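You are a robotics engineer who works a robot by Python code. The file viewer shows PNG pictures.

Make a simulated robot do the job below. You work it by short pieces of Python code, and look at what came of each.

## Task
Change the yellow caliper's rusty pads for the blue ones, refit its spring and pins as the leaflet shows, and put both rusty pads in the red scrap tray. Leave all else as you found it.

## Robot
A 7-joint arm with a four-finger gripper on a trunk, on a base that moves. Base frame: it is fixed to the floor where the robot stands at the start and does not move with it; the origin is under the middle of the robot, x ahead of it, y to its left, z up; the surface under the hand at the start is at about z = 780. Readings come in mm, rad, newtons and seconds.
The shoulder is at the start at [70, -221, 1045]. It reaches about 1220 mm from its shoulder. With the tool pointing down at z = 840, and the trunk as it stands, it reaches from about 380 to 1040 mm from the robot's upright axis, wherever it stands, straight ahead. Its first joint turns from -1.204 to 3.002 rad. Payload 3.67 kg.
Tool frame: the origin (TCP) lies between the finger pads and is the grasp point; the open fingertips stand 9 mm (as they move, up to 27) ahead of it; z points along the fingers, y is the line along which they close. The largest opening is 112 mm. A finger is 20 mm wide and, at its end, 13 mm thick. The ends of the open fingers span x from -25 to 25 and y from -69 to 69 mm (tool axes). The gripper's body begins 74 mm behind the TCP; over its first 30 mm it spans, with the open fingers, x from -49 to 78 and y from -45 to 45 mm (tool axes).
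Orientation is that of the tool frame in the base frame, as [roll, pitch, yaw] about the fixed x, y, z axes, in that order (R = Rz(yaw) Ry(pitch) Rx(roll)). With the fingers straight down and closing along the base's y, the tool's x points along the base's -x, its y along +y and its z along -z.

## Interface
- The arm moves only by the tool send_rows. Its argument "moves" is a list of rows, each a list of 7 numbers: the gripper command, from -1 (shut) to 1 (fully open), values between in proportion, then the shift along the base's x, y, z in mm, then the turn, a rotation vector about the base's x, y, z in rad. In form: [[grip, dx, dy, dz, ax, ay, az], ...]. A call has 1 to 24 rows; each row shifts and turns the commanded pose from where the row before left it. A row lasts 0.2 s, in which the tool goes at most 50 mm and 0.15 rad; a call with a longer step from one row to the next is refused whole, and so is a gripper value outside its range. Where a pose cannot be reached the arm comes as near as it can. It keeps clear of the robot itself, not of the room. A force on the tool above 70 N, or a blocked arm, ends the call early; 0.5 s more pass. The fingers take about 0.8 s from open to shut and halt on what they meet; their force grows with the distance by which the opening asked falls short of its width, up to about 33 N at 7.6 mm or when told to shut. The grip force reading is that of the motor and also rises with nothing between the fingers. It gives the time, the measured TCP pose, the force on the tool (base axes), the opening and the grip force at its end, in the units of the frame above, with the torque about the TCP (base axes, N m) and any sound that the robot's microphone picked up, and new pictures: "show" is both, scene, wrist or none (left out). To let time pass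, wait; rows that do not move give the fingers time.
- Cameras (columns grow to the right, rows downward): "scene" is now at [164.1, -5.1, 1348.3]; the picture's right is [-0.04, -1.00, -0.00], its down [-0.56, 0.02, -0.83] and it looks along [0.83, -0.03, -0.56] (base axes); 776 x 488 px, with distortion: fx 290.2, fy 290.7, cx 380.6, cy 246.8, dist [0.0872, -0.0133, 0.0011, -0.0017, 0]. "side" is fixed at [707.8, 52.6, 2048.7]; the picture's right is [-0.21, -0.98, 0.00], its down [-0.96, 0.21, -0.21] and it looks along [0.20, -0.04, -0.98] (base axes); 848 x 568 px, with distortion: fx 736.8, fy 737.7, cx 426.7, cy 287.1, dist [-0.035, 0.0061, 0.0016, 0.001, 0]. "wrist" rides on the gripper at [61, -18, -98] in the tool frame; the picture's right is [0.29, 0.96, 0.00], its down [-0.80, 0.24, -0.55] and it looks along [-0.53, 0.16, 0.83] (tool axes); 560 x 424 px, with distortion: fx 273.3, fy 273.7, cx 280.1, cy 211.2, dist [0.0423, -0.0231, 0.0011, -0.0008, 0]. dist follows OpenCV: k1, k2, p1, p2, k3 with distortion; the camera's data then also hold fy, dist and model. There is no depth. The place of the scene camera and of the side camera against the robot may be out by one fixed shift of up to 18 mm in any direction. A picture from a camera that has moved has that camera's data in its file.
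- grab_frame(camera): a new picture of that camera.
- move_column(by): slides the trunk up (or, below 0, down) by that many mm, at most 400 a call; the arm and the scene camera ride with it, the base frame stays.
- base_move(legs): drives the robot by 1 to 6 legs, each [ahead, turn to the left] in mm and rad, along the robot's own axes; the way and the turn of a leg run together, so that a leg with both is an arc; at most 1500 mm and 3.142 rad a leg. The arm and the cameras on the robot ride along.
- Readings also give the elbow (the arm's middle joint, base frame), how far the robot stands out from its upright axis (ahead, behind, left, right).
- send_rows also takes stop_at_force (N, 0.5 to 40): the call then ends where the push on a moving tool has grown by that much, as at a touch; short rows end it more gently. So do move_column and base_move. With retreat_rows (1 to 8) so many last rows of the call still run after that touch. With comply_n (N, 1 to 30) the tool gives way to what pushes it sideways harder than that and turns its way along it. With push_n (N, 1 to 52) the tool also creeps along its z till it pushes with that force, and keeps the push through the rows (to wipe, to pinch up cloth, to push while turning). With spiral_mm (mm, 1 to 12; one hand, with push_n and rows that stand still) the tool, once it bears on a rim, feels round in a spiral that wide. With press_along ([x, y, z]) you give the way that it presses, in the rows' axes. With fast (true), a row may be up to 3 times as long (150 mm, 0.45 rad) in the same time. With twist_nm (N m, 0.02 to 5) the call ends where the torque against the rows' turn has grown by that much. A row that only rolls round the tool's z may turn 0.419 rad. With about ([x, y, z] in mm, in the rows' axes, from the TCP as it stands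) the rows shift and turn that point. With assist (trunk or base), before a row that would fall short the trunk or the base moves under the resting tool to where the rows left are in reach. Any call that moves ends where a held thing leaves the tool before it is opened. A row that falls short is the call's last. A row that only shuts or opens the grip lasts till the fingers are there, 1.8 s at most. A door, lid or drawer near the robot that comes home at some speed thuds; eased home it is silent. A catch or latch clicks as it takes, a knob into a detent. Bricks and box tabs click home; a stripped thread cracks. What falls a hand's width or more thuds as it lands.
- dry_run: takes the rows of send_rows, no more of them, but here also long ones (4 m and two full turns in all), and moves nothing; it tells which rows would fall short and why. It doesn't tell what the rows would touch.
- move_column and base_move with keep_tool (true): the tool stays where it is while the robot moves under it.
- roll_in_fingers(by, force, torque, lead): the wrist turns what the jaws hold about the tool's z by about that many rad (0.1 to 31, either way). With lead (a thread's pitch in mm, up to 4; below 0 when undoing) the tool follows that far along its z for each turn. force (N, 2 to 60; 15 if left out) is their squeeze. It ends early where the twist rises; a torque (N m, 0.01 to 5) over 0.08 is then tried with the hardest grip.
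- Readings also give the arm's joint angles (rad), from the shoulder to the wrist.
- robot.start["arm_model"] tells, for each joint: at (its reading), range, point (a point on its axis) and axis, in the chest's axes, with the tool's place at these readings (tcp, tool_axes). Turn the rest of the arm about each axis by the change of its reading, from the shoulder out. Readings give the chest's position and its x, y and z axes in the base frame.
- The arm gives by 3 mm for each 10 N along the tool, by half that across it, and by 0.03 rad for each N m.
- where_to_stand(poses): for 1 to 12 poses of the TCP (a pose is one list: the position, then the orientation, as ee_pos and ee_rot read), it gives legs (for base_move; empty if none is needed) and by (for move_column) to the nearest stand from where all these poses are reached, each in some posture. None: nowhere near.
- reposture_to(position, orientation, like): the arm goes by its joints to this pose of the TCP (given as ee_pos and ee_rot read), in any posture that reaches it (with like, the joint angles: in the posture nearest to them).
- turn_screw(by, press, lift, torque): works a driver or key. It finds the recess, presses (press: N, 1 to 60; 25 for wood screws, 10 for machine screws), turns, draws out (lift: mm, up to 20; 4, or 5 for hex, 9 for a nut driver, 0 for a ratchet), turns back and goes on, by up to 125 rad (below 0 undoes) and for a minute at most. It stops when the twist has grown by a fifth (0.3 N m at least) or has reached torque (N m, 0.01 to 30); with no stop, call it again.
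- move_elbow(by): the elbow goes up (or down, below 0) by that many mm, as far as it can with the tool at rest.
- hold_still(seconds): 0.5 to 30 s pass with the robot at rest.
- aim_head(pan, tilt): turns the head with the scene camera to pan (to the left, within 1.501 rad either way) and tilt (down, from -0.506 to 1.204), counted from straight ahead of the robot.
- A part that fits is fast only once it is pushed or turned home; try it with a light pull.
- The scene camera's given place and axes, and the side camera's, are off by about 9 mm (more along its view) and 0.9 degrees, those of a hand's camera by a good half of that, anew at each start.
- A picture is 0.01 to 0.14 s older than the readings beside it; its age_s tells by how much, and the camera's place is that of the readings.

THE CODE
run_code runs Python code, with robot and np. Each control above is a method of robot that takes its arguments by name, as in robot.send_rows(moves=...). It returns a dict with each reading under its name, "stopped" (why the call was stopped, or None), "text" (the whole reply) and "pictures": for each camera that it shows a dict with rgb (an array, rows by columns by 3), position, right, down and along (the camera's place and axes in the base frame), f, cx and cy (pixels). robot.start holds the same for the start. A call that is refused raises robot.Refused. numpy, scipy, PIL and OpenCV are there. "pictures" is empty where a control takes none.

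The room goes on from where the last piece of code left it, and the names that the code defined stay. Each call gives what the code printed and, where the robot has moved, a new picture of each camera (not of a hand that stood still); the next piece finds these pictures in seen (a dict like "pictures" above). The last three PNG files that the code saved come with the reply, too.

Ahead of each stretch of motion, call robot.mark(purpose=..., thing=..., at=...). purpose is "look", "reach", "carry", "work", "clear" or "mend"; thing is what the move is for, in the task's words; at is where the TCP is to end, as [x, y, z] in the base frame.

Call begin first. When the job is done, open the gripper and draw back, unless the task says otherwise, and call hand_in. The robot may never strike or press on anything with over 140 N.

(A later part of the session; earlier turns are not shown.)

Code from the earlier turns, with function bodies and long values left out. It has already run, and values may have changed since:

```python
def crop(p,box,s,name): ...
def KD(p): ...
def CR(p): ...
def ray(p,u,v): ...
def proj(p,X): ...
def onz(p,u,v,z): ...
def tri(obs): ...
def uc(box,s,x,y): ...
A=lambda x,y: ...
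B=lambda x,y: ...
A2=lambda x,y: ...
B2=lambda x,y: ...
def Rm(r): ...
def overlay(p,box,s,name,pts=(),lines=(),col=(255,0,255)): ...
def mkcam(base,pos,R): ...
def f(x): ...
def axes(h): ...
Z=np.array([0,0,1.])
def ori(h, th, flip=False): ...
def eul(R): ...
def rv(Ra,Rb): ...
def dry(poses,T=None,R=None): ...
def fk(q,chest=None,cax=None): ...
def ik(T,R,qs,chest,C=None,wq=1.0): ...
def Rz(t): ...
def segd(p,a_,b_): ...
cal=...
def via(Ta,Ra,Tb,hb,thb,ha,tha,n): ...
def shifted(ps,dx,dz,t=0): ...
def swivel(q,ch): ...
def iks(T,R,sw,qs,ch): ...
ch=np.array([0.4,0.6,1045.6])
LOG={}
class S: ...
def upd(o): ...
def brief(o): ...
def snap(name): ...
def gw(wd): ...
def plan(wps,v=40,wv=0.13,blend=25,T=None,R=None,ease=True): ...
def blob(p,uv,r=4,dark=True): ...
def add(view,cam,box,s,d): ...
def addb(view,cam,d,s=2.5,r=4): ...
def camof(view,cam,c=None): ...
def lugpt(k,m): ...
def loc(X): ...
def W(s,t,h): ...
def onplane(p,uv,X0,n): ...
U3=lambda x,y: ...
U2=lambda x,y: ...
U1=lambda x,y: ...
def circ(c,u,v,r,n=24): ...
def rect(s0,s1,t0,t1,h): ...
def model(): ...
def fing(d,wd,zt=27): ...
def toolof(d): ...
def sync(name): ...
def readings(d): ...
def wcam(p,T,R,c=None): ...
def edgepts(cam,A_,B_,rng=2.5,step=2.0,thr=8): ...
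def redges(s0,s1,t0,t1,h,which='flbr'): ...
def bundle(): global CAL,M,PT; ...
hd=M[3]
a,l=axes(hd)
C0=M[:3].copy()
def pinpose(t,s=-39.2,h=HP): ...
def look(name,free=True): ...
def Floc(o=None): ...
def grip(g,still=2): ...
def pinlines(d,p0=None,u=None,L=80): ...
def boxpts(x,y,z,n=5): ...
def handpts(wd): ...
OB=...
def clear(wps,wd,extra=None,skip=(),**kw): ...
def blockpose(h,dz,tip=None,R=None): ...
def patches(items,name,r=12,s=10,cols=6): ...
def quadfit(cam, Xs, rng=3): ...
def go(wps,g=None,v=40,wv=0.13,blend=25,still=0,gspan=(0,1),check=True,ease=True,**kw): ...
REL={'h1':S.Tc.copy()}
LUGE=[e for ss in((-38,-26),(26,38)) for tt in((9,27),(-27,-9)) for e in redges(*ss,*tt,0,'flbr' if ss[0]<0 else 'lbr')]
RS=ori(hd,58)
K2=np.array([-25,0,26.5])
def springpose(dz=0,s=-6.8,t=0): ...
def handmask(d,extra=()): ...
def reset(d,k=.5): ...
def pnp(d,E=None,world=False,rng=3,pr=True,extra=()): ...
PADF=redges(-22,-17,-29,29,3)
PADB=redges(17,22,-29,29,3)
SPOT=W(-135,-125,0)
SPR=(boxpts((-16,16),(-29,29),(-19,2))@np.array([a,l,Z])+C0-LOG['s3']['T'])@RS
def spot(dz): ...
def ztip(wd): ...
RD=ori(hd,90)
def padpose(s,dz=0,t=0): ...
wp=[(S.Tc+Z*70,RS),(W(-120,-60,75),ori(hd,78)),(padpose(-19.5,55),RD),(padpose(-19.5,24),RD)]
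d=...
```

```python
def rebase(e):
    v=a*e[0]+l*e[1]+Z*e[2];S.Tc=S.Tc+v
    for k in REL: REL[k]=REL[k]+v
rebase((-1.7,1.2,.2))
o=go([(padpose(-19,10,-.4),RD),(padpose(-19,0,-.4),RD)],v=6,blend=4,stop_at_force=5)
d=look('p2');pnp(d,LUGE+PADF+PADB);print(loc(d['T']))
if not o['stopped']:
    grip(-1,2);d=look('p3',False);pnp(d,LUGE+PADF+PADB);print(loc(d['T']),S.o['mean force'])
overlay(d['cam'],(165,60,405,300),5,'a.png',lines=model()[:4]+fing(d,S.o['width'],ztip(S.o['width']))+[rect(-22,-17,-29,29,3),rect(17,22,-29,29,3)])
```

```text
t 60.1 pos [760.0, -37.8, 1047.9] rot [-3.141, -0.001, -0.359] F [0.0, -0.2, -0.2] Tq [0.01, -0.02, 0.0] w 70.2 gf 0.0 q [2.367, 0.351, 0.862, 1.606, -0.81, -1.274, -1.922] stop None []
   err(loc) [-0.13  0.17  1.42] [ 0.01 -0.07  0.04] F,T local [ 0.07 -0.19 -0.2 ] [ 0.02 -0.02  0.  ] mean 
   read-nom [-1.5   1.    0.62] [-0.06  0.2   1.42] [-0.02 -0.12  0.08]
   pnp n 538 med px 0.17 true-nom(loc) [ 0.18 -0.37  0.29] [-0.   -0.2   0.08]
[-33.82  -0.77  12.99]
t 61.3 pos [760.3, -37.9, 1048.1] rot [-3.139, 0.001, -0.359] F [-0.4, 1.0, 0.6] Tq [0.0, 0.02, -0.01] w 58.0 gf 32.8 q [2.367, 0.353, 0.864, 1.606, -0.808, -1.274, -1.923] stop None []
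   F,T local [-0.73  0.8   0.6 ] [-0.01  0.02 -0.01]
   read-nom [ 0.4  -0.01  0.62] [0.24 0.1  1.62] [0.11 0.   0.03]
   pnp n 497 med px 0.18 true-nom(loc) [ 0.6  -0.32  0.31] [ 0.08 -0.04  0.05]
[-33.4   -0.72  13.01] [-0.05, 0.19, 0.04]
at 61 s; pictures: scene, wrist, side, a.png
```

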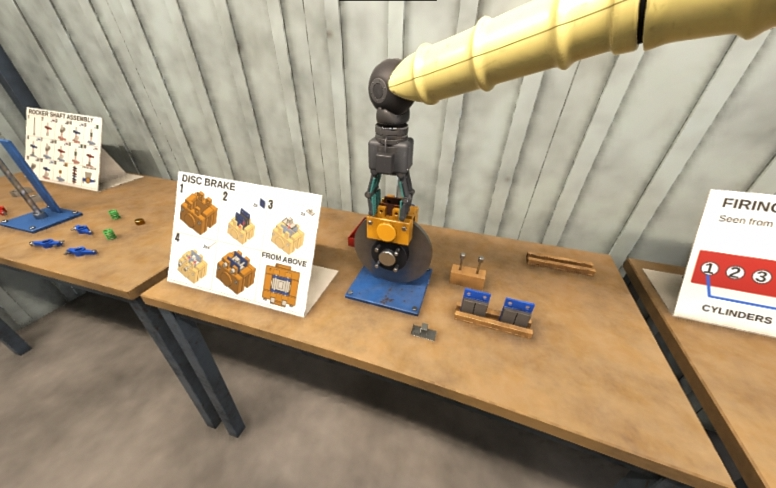

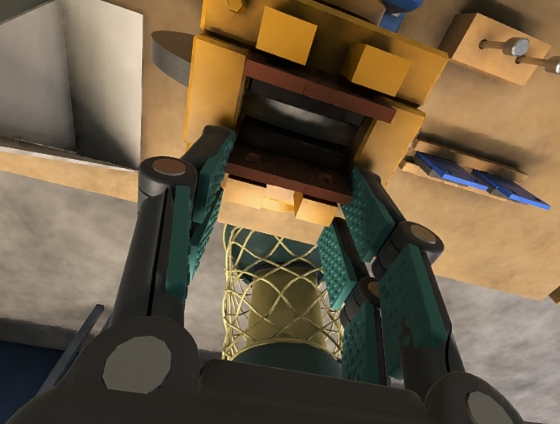

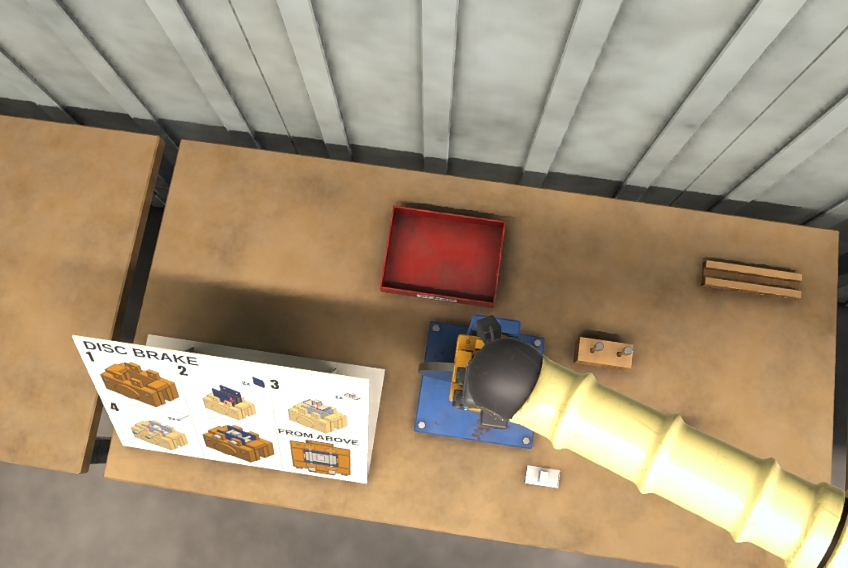

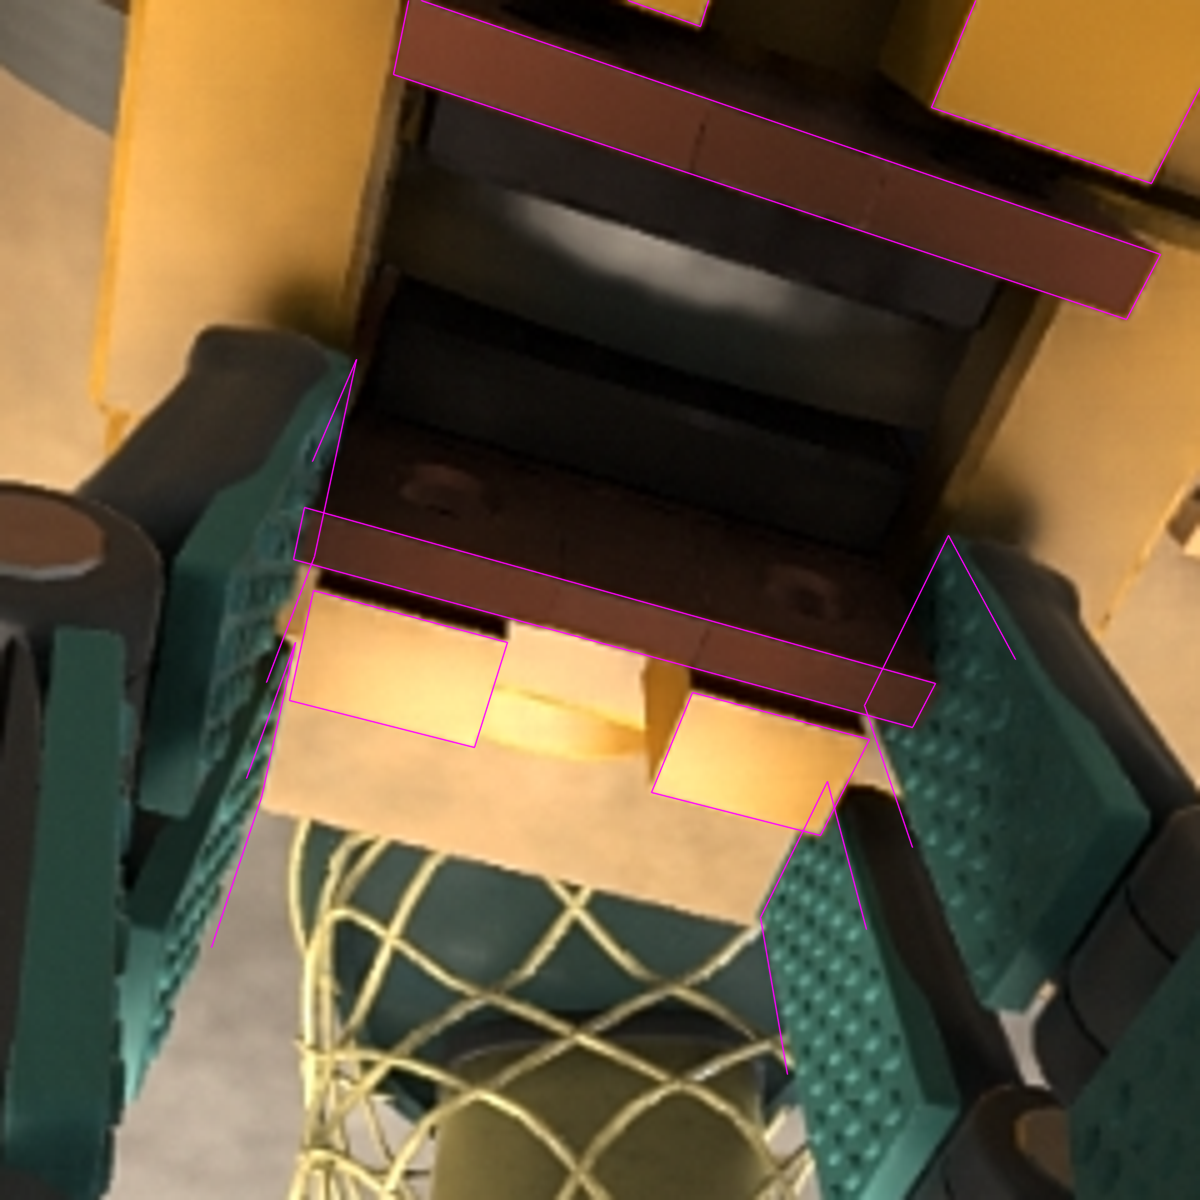

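```python
robot.mark(purpose='carry',thing='front rusty pad to the red scrap tray',at=W(208,90,-190).tolist())
o=go([(S.Tc+Z*95,RD)],v=12)
d=look('p4');pnp(d,LUGE+PADB)
def gam(p,g=.6):
    q=dict(p);q['rgb']=(255*(p['rgb']/255.)**g).astype(np.uint8);return q
overlay(gam(d['cam']),(185,0,425,240),5,'a.png',lines=model()[:4])
crop(d['scene'],(355,140,435,240),10,'b.png')
# tray corners
TR=[]
for obs in [[('start','side',393,206),('s1','wrist',None,None)],[('start','side',505,221),('s1','wrist',305,7),('b5','wrist',106,81),('b6','wrist',94,115)],[('start','side',495,303),('b5','wrist',230,118),('b6','wrist',223,150),('w1','wrist',171.5,192)],[('start','side',381,288),('s1','wrist',132,64),('w2','wrist',36,108),('w3','wrist',128,45)]]:
    ob=[((camof(v,c) if c=='side' else LOG[v]['cam']),u_,v_) for v,c,u_,v_ in obs if u_ is not None]
    if len(ob)>1: X,e=tri(ob);print(X,loc(X),e)
```

```text
t 63.5 pos [760.0, -37.2, 1140.5] rot [-3.14, 0.002, -0.359] F [0.7, -0.5, -3.6] Tq [0.0, 0.05, 0.03] w 58.0 gf 32.7 q [2.436, 0.337, 0.897, 1.501, -0.735, -1.41, -1.976] stop None []
   err(loc) [-0.34  0.73 -0.98] [0.13 0.08 0.04] F,T local [ 0.83 -0.22 -3.6 ] [-0.02  0.05  0.03] mean 
   read-nom [-0.33  1.44 -1.29] [-0.06  0.8  -0.98] [0.12 0.08 0.05]
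   pnp n 173 med px 0.13 true-nom(loc) [ 0.58  0.45 -0.59] [0.08 0.09 0.05]
[1061.77 -156.97  785.15] [ 290.28   -5.55 -248.63] [3.3, 11.1, 7.1, 7.1]
[ 917.   -104.24  782.21] [ 136.21   -7.15 -251.57] [7.1, 2.6, 3.3, 2.7]
[984.41  81.34 816.34] [ 133.98  190.28 -217.44] [0.6, 1.4, 0.6, 1.5]
at 64 s; pictures: scene, wrist, side, a.png, b.png
```

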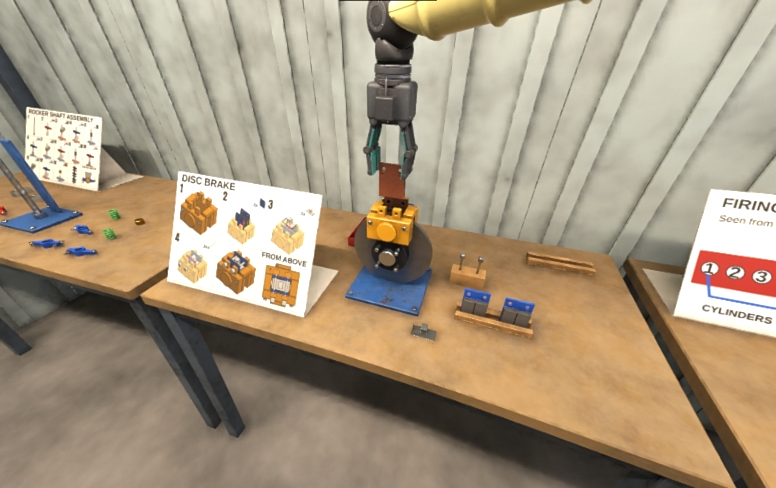

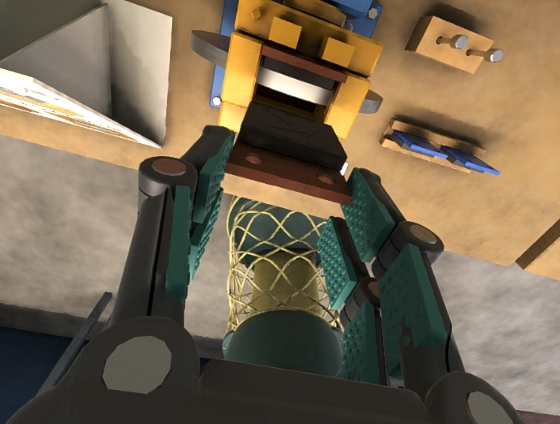

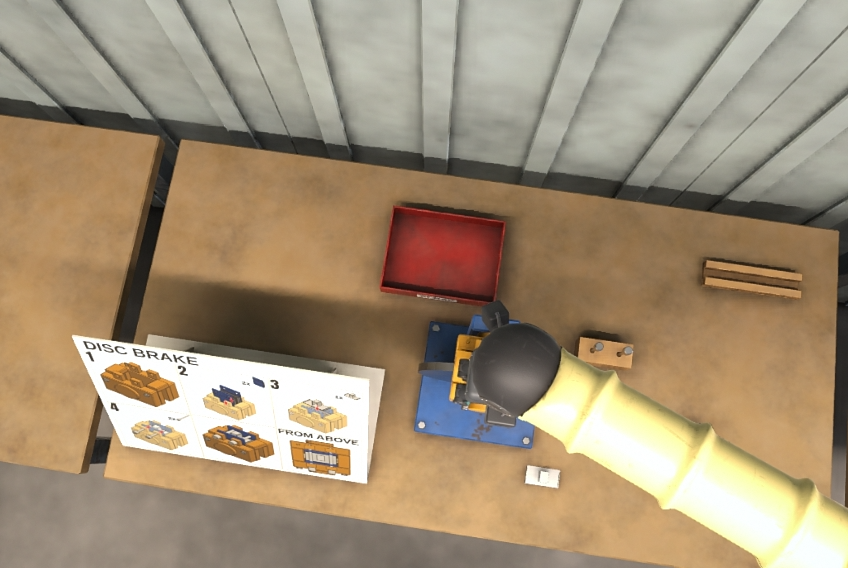

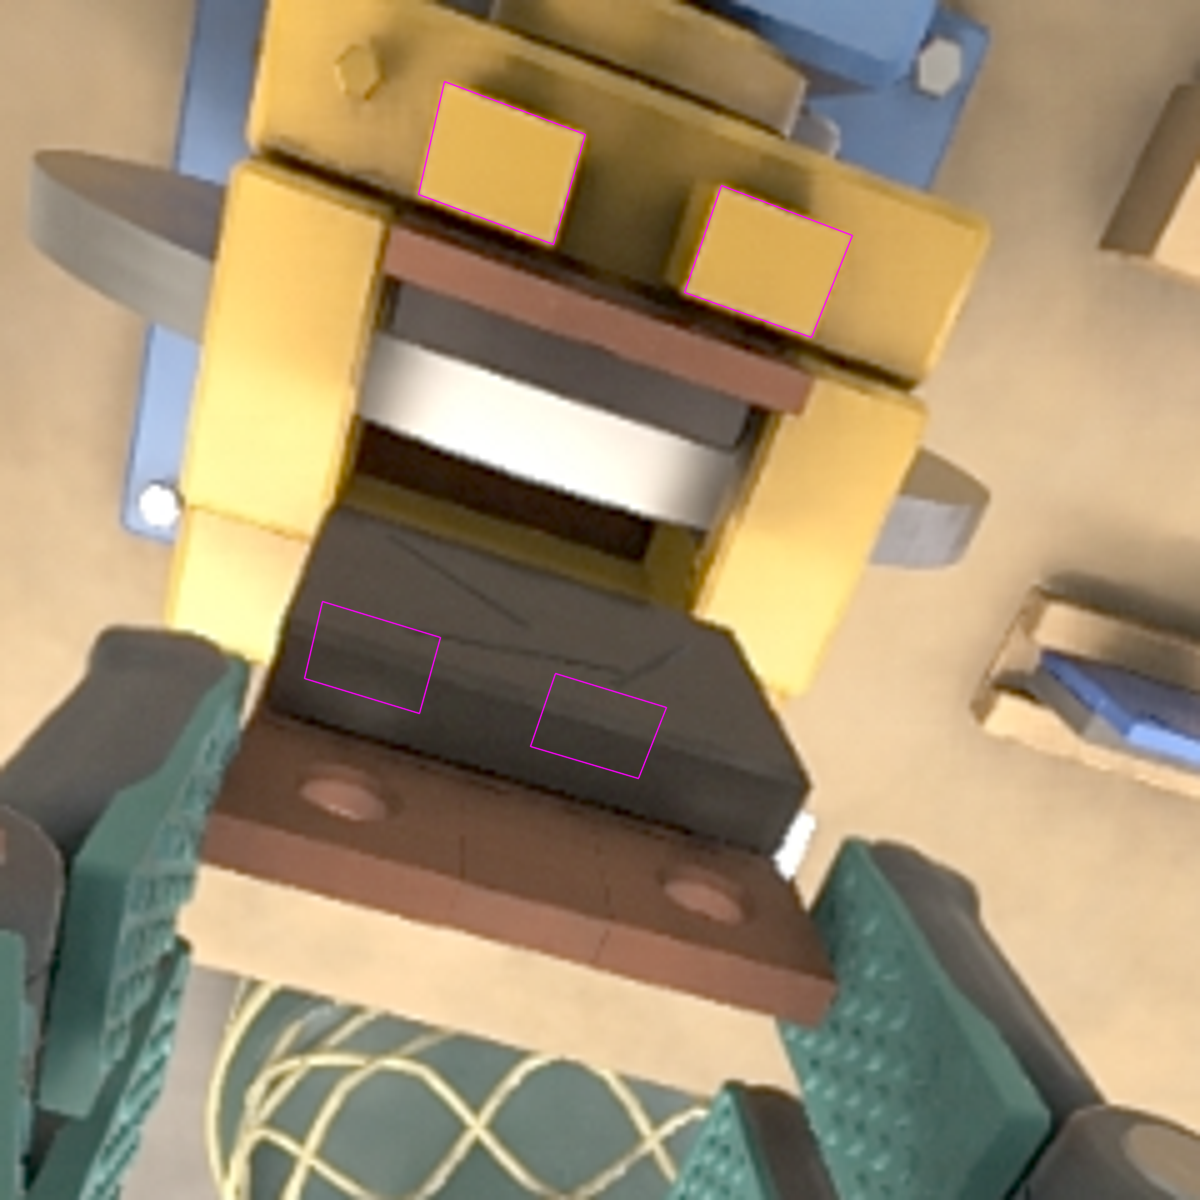

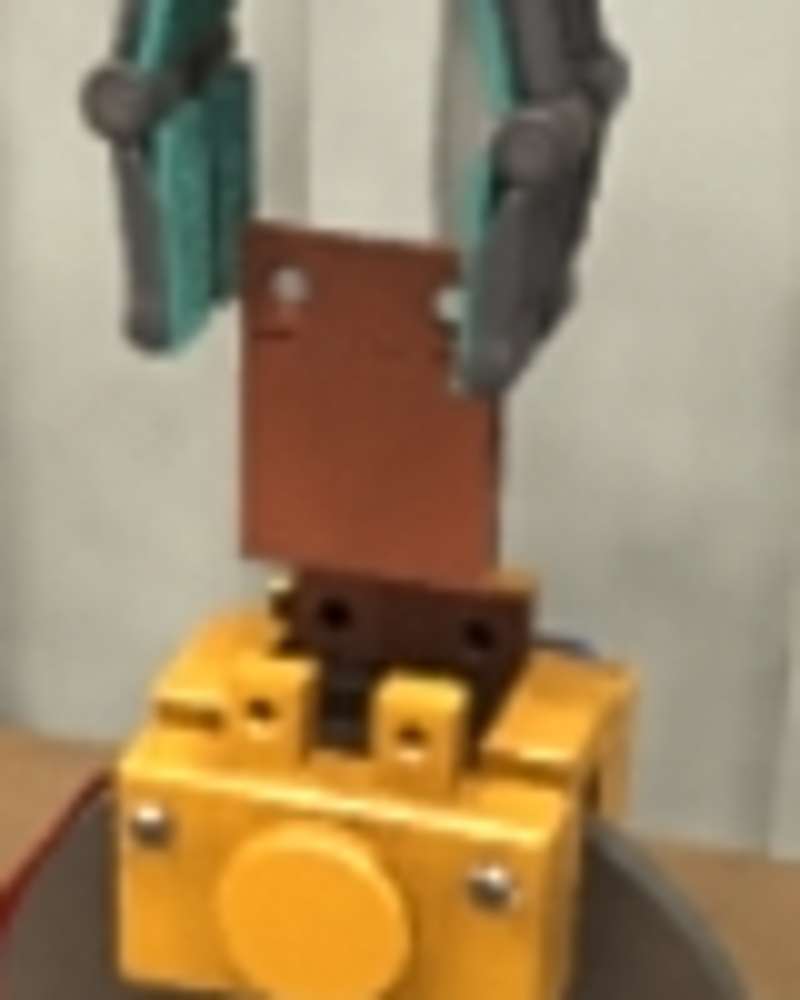

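```python
d=LOG['p4'];csn=camof(d,'scene');T3=loc(LOG['p3']['T'])
for xy in[(245,220),(245,555),(497,590)]: print(loc(onplane(csn,uc((355,140),10,*xy),W(-22,0,0),a))-loc(d['T'])+T3)
ct=wcam(d['wrist'],np.zeros(3),np.eye(3))
def inhand(xy,axis,val,box=(185,0),s=5):
    X0=np.zeros(3);X0[axis]=val;return onplane(ct,uc(box,s,*xy),X0,np.eye(3)[axis])
print('top',inhand((835,985),2,10),inhand((820,1028),2,10))
print('lining top root',inhand((268,712),0,16.4),inhand((775,853),0,16.4))
print('lining top edge',inhand((288,622),2,33.5),inhand((808,787),2,33.5))
print('lining bottom',inhand((337,503),2,85),inhand((733,630),2,85))
PADP=np.vstack([boxpts((11.4,16.4),(-29,29),(10,88),3),boxpts((16.4,26.4),(-27,27),(33,86),3)])
OB.pop('padF');OB.update(trayF=((133,137),(-8,192),(-254,-214)),trayB=((281,285),(-8,192),(-254,-214)),trayR=((133,285),(-9,-5),(-254,-214)),trayL=((133,285),(188,192),(-254,-214)),wall=((385,500),(-900,900),(-300,900)))
RT=ori(hd-np.pi/2,142);EB=np.array([26.4,0,86])
def traypose(t,dz,s=203): return W(s,t,-251+dz)-RT@EB
wp=[(W(40,0,125),ori(hd-.3,92)),(W(195,40,60),ori(hd-1.3,120)),(traypose(150,80),RT),(traypose(150,10),RT)]
clear(wp,58,PADP);print(dry(wp+[(traypose(150,-3),RT)],S.Tc,S.Rc))
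q=np.array(S.o['joint angles'])
for p,r in wp:
    q,e=ik(p,r,q,ch);pts=fk(q,ch)[2];print(q,round(e,1),loc(pts[3]).round(),loc(pts[5]).round(),round(min(segd(c,pts[4],pts[5]) for c in cal)))
```

```text
[-21.97  27.9    4.95]
[-21.97  27.52 -70.94]
[-21.97 -31.39 -70.12]
top [16.14 28.42 10.  ] [11.51 29.08 10.  ]
lining top root [ 16.4  -27.49  35.22] [16.4  27.69 37.05]
lining top edge [ 26.17 -27.41  33.5 ] [25.41 26.62 33.5 ]
lining bottom [ 26.28 -27.18  85.  ] [26.24 26.63 85.  ]
clear {'bridgeL': 34.6, 'bridgeR': 34.6, 'lugsF': 21.8, 'lugsB': 28.2, 'post': 28.1, 'nipple': 35.2, 'table': 12.0, 'padB': 23.4, 'trayF': 26.9, 'trayB': 38.0, 'trayR': 30.2, 'trayL': 27.2}
every row is in reach
[ 2.38  0.28  0.84  1.27 -0.68 -1.49 -1.84] 0.0 [-229. -396.  362.] [ 47.  -2. 346.] 331
[ 2.1   0.28  0.84  0.86 -0.35 -1.31 -1.19] 0.0 [-152. -366.  246.] [225. -67. 252.] 285
[ 1.9   0.42  0.95  1.12 -0.22 -0.71 -1.17] 0.0 [-113. -422.  151.] [203. -76.  39.] 146
[ 1.82  0.42  0.96  1.12 -0.22 -0.66 -1.23] 0.0 [-104. -419.  111.] [203. -76. -31.] 129
at 64 s; pictures: scene, wrist, side
```

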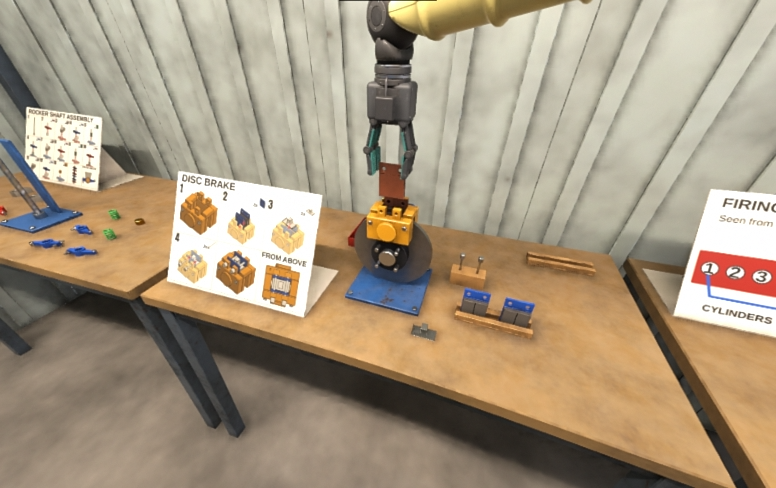

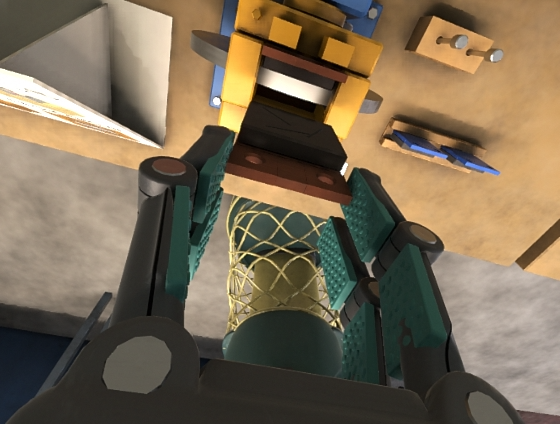

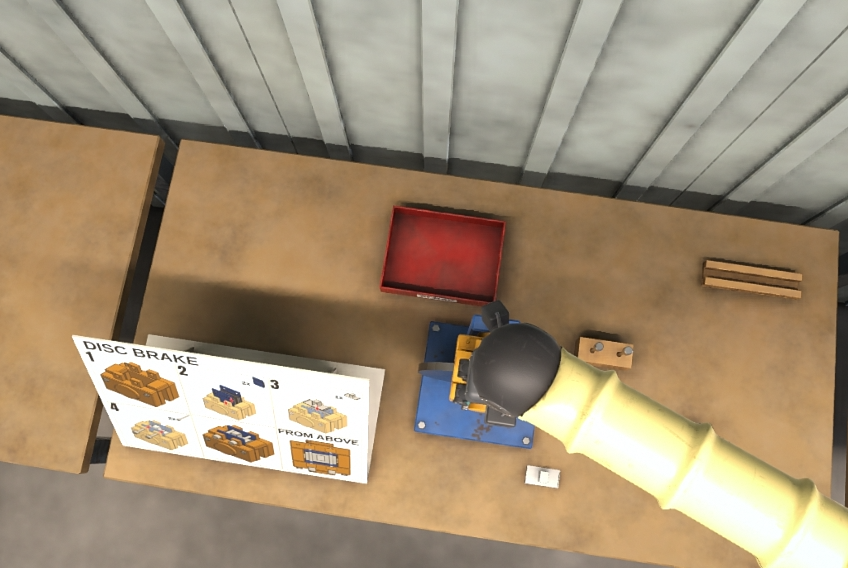

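```python
wp=[(W(40,0,125),ori(hd-.3,92)),(W(195,45,60),ori(hd-1.3,120)),(traypose(160,80,206),RT),(traypose(160,9,206),RT)]
if clear(wp,58,PADP)>6:
    go(wp)
    o=go([(traypose(160,-8,206),RT)],v=3,stop_at_force=2.5)
    d=look('t1',False);print(loc(d['T']+d['R']@EB))
    crop(d['side'],(370,185,590,345),5,'a.png')
```

```text
clear {'bridgeL': 34.6, 'bridgeR': 34.6, 'lugsF': 21.8, 'lugsB': 28.2, 'post': 28.1, 'nipple': 35.2, 'table': 11.0, 'padB': 23.4, 'trayF': 29.2, 'trayB': 34.8, 'trayR': 24.6, 'trayL': 17.2}
t 67.7 pos [1023.0, -22.8, 868.9] rot [-3.135, 0.913, -1.926] F [-0.5, -0.2, -1.9] Tq [-0.06, 0.0, -0.03] w 58.0 gf 32.9 q [1.822, 0.398, 0.944, 1.098, -0.183, -0.658, -1.253] stop None []
   err(loc) [ 0.76 -2.1   3.37] [ 0.21 -0.33 -0.04] F,T local [-0.4  -0.36 -1.9 ] [-0.06 -0.02 -0.03] mean 
t 69.4 pos [1023.7, -22.8, 857.8] rot [-3.135, 0.913, -1.926] F [0.4, 0.5, -1.7] Tq [-0.07, 0.04, 0.0] w 58.0 gf 32.6 q [1.808, 0.394, 0.948, 1.089, -0.182, -0.656, -1.262] stop stopped in row 6: the force on the tool changed by as much as was asked; the commanded pose now lies on the row's line, as far along as the tool got []
   err(loc) [ 1.41 -1.85  9.27] [ 0.21 -0.33 -0.04] F,T local [ 0.2   0.61 -1.7 ] [-0.08  0.01  0.  ] mean 
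   read-nom [ 0.69 -0.64 -0.22] [ 0.67 -2.23  0.22] [ 0.16 -0.3  -0.02]
[ 207.45  159.23 -249.72]
at 69 s; pictures: scene, wrist, side, a.png
```

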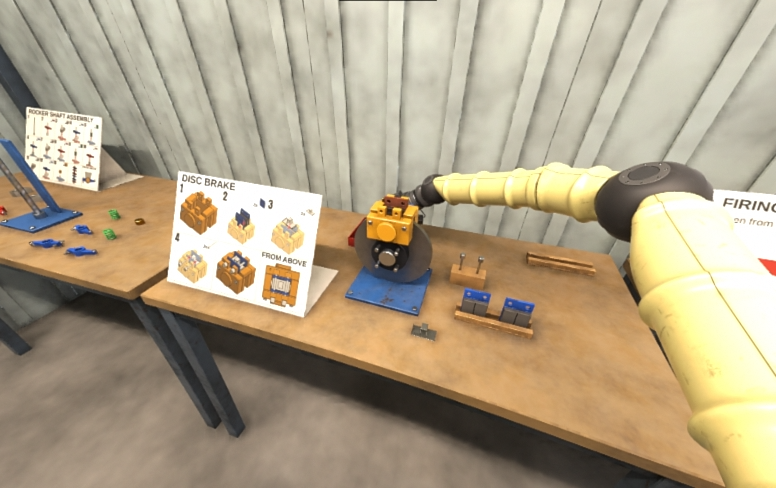

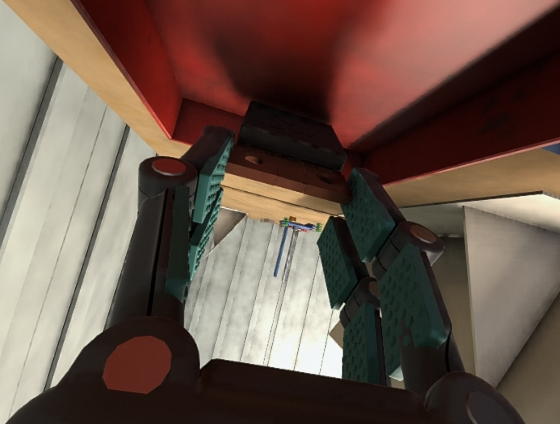

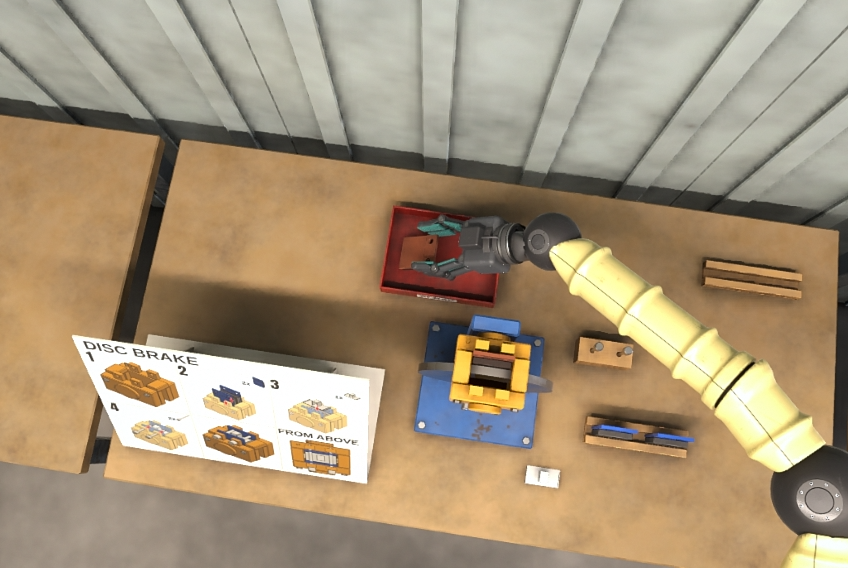

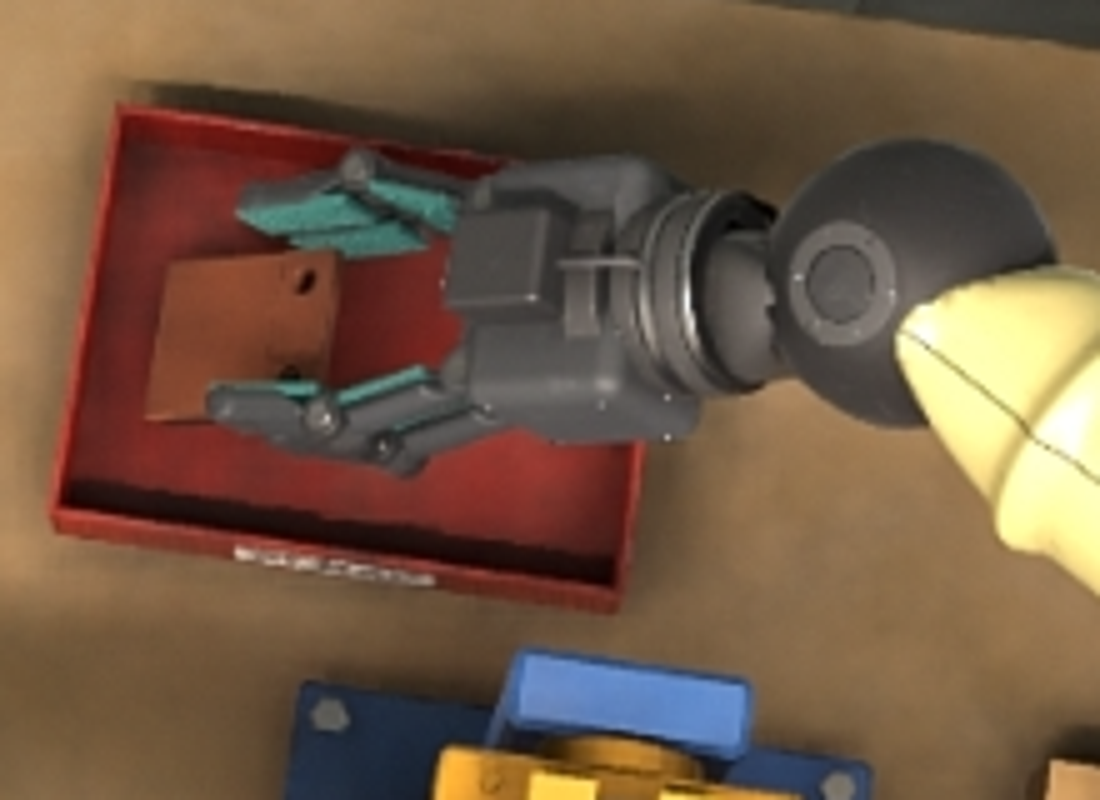

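```python
X,e=tri([(LOG['s1']['cam'],223,141),(LOG['l1']['cam'],288,9),(LOG['p4']['cam'],255.5,14)]);print('nipple',loc(X),e)
wp=[(S.Tc+Z*80,RT),(W(170,20,50),ori(hd-1.1,115)),(padpose(17,65),RD),(padpose(17,22),RD)]
if clear(wp,72)>6:
    robot.mark(purpose='clear',thing='front rusty pad in the red scrap tray',at=(S.Tc+Z*80).tolist())
    grip(gw(70),1);look('t2')
    robot.mark(purpose='reach',thing='rear rusty pad',at=padpose(17).tolist())
    go(wp);d=look('p5');pnp(d,LUGE+PADB)
    overlay(gam(d['cam']),(165,60,405,300),5,'a.png',lines=model()[:4]+fing(d,S.o['width'],ztip(70))+[rect(17,22,-29,29,3)])
```

```text
nipple [ 36.01  38.15 -11.86] [0.4, 0.1, 0.4]
clear {'body': 33.8, 'bridgeL': 26.8, 'bridgeR': 26.8, 'lugsF': 15.9, 'lugsB': 15.7, 'disc': 37.8, 'nipple': 18.1, 'padB': 12.1, 'trayF': 22.2, 'trayB': 27.7, 'trayR': 21.8}
t 70.2 pos [1024.2, -21.7, 856.4] rot [-3.135, 0.913, -1.926] F [-0.4, -0.8, 0.9] Tq [0.01, -0.01, -0.02] w 69.5 gf 0.1 q [1.806, 0.393, 0.948, 1.087, -0.182, -0.656, -1.264] stop None []
   F,T local [-0.09 -0.89  0.9 ] [ 0.01 -0.01 -0.02]
   read-nom [ 0.68  0.57 -0.47] [ 1.17 -1.13 -1.18] [ 0.17 -0.31 -0.02]
t 74.5 pos [794.2, -51.9, 1068.3] rot [3.141, 0.003, -0.356] F [0.3, 0.1, 0.7] Tq [0.02, -0.04, 0.02] w 69.5 gf 0.0 q [2.351, 0.335, 0.853, 1.497, -0.785, -1.326, -2.0] stop None []
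   err(loc) [ 0.85 -1.39 -0.18] [0.03 0.17 0.21] F,T local [0.25 0.2  0.7 ] [ 0.03 -0.03  0.02] mean 
   read-nom [-1.6  -0.45 -0.58] [ 0.3  -1.6  -0.18] [0.07 0.22 0.23]
   pnp n 290 med px 0.13 true-nom(loc) [ 0.26 -1.08 -1.06] [-0.    0.2   0.24]
at 74 s; pictures: scene, wrist, side, a.png
```

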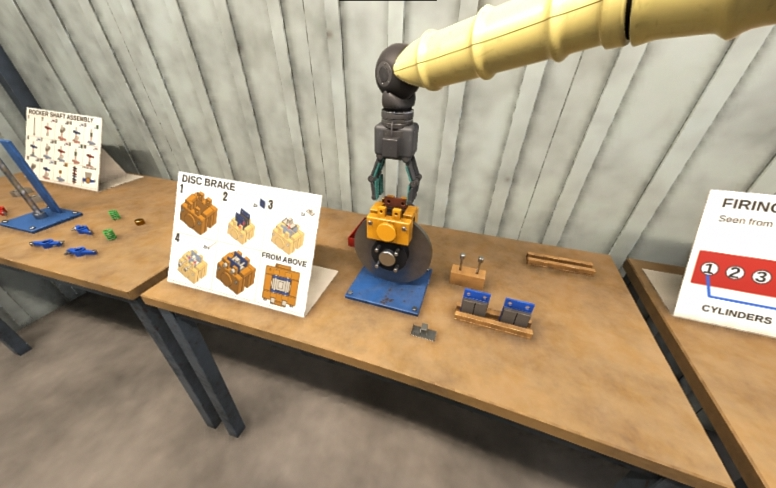

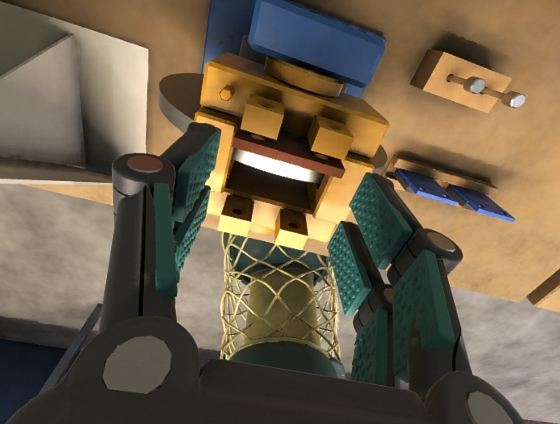

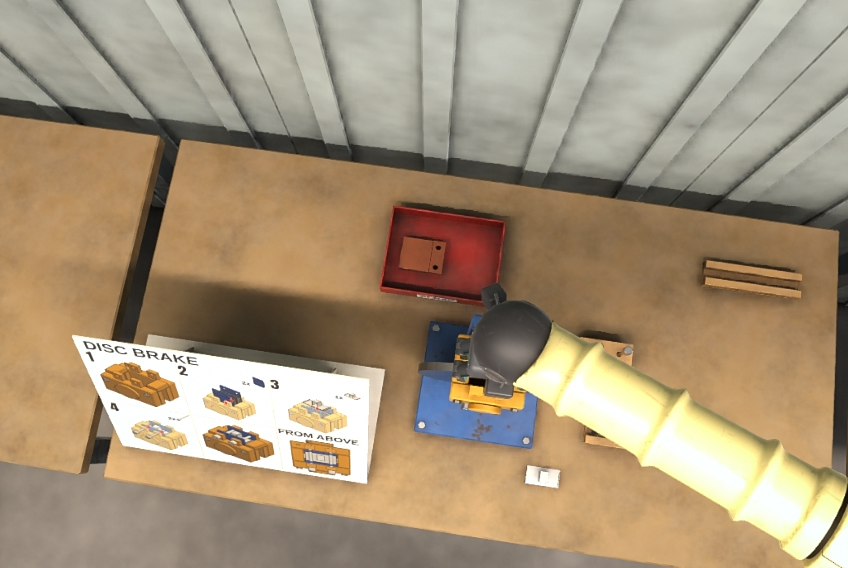

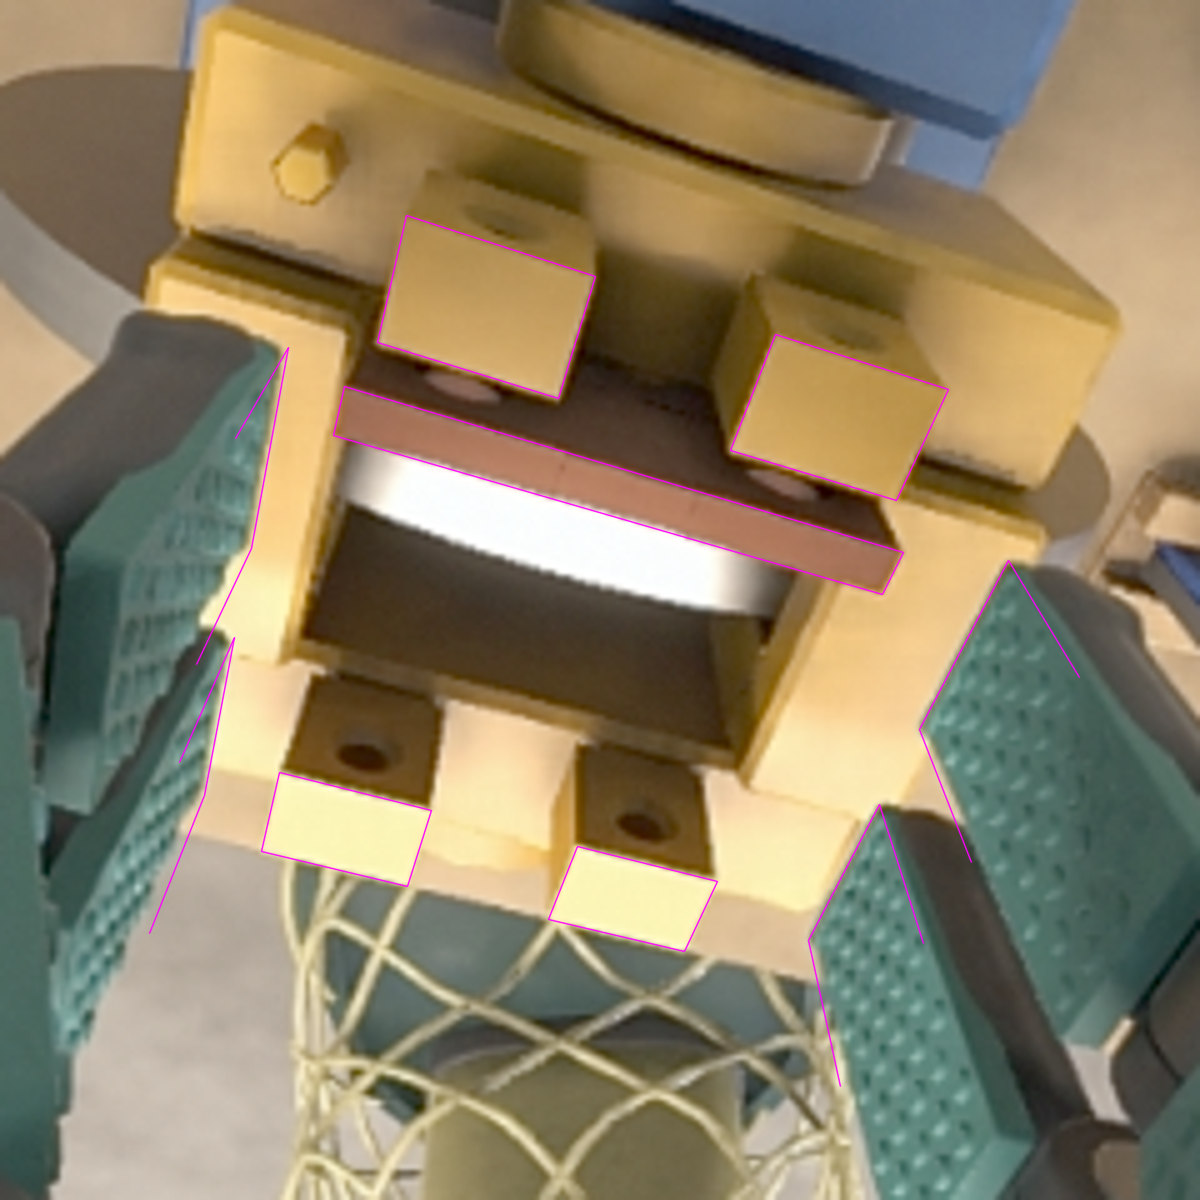

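```python
o=go([(padpose(18,10,.7),RD),(padpose(18,.8,.7),RD)],v=6,blend=4,stop_at_force=5)
if not o['stopped']:
    grip(-1,0);d=look('p6',False);pnp(d,LUGE+PADB);print(loc(d['T']))
    if 55<S.o['width']<60:
        robot.mark(purpose='carry',thing='rear rusty pad to the red scrap tray',at=W(208,20,-175).tolist())
        o=go([(S.Tc+Z*90,RD)],v=12)
        d=look('p7');pnp(d,LUGE,extra=[boxpts((4,19),(-29,29),(10,85),2)])
overlay(gam(d['cam']),(185,0,425,240),5,'a.png',lines=model()[:4])
```

```text
t 75.9 pos [795.7, -50.3, 1047.1] rot [-3.14, 0.003, -0.358] F [-1.1, 0.5, -0.1] Tq [-0.01, 0.0, 0.0] w 69.5 gf 0.1 q [2.335, 0.332, 0.841, 1.51, -0.794, -1.295, -1.995] stop None []
   err(loc) [ 0.69 -0.07 -0.18] [0.15 0.13 0.1 ] F,T local [-1.21  0.08 -0.1 ] [-0.01 -0.    0.  ] mean 
t 76.8 pos [795.5, -50.9, 1047.3] rot [-3.14, 0.005, -0.358] F [-0.2, -0.1, 0.6] Tq [0.0, 0.05, -0.04] w 58.1 gf 32.8 q [2.335, 0.333, 0.841, 1.513, -0.792, -1.295, -1.993] stop None []
   F,T local [-0.15 -0.16  0.6 ] [-0.02  0.05 -0.04]
   read-nom [-0.6   0.59 -0.76] [ 0.42 -0.9   0.02] [0.16 0.26 0.12]
   pnp n 264 med px 0.14 true-nom(loc) [ 0.01 -0.51 -1.16] [0.06 0.22 0.15]
[ 3.01  0.19 12.34]
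t 78.9 pos [796.2, -50.3, 1136.7] rot [-3.14, 0.005, -0.358] F [-0.1, 0.0, -2.8] Tq [0.01, 0.01, -0.01] w 58.1 gf 32.9 q [2.395, 0.319, 0.881, 1.41, -0.738, -1.431, -2.037] stop None []
   err(loc) [ 1.16  0.11 -0.58] [0.19 0.24 0.1 ] F,T local [-0.09 -0.04 -2.8 ] [ 0.01  0.01 -0.01] mean 
   read-nom [-0.13 -0.22 -1.3 ] [ 1.12 -0.3  -0.58] [0.2  0.24 0.1 ]
   pnp n 57 med px 0.2 true-nom(loc) [ 0.53  0.32 -1.45] [0.11 0.3  0.1 ]
at 79 s; pictures: scene, wrist, side, a.png
```

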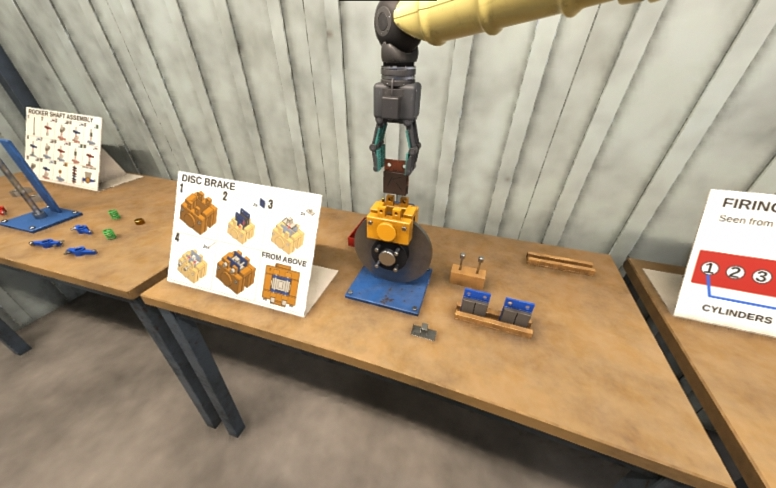

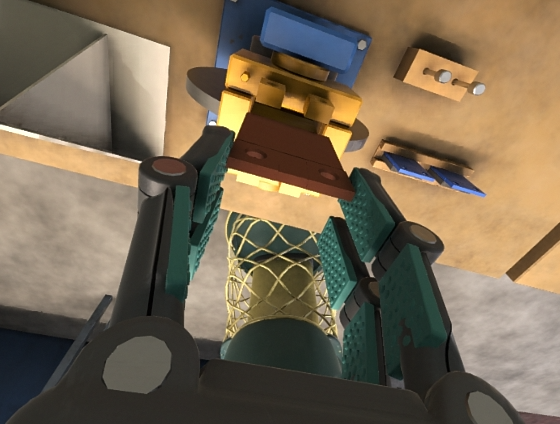

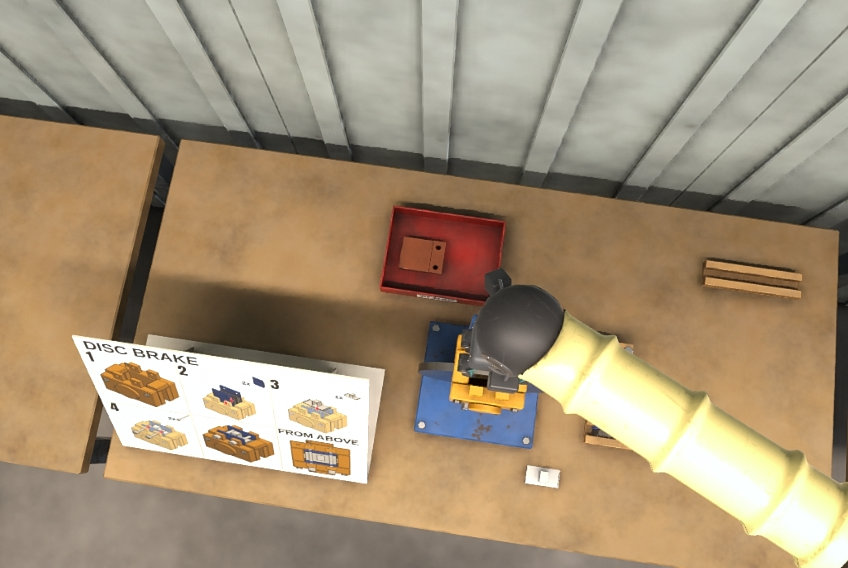

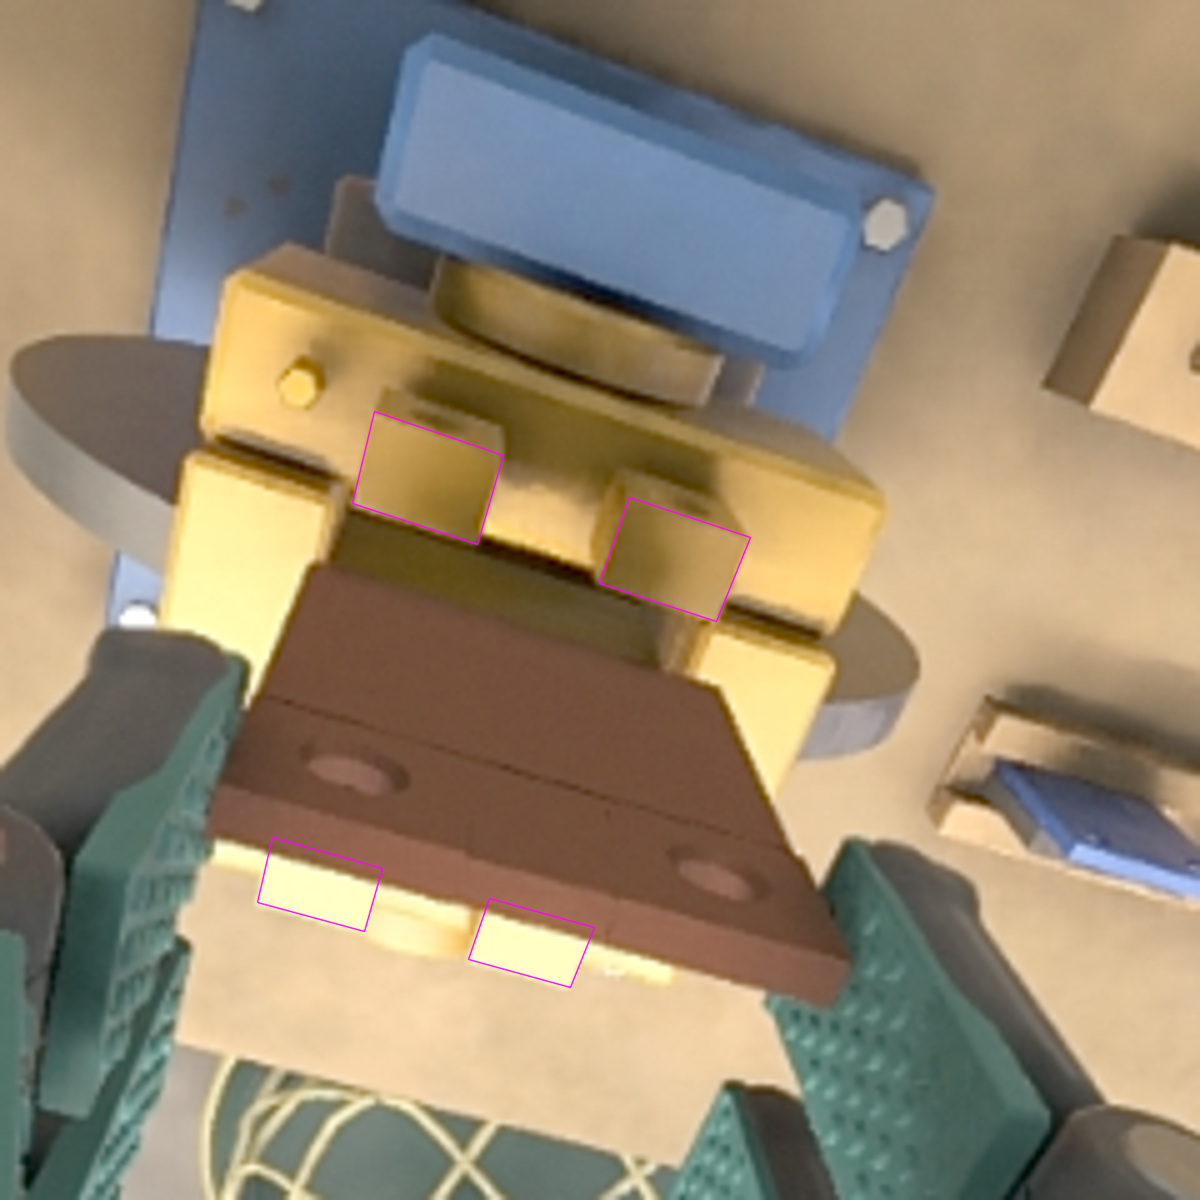

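```python
cs=camof(d,'side')
print([loc(onz(cs,*uv,798)).round() for uv in[(403,237),(446,241),(443,273),(400,268)]],[loc(onz(cs,*uv,818)).round() for uv in[(393,206),(505,221),(495,303),(381,288)]])
OB.pop('padB');OB['old1']=((176,238),(83,162),(-254,-235))
PADP=np.vstack([boxpts((14,19),(-29,29),(9.3,84.5),3),boxpts((4,14),(-27,27),(33,84.5),3)]);EB=np.array([19,0,84.5]);RT=ori(hd-np.pi/2,138)
wp=[(W(70,-5,118),ori(hd-.3,92)),(W(195,-10,50),ori(hd-1.3,120)),(traypose(76,80,206),RT),(traypose(76,9,206),RT)]
clear(wp+[(traypose(76,-2,206),RT)],58,PADP)
```

```text
[array([ 234.,  168., -236.]), array([ 237.,   92., -236.]), array([ 180.,   89., -236.]), array([ 177.,  164., -236.])] [array([ 281.,  192., -216.]), array([ 283.,   -5., -216.]), array([ 136.,   -6., -216.]), array([ 133.,  190., -216.])]
clear {'bridgeL': 33.8, 'bridgeR': 33.8, 'lugsB': 19.8, 'post': 31.0, 'nipple': 25.8, 'table': -0.0, 'trayF': 23.8, 'trayB': 28.6, 'trayR': 19.3, 'old1': -3.0}
at 79 s; pictures: none, as the robot has not moved
```

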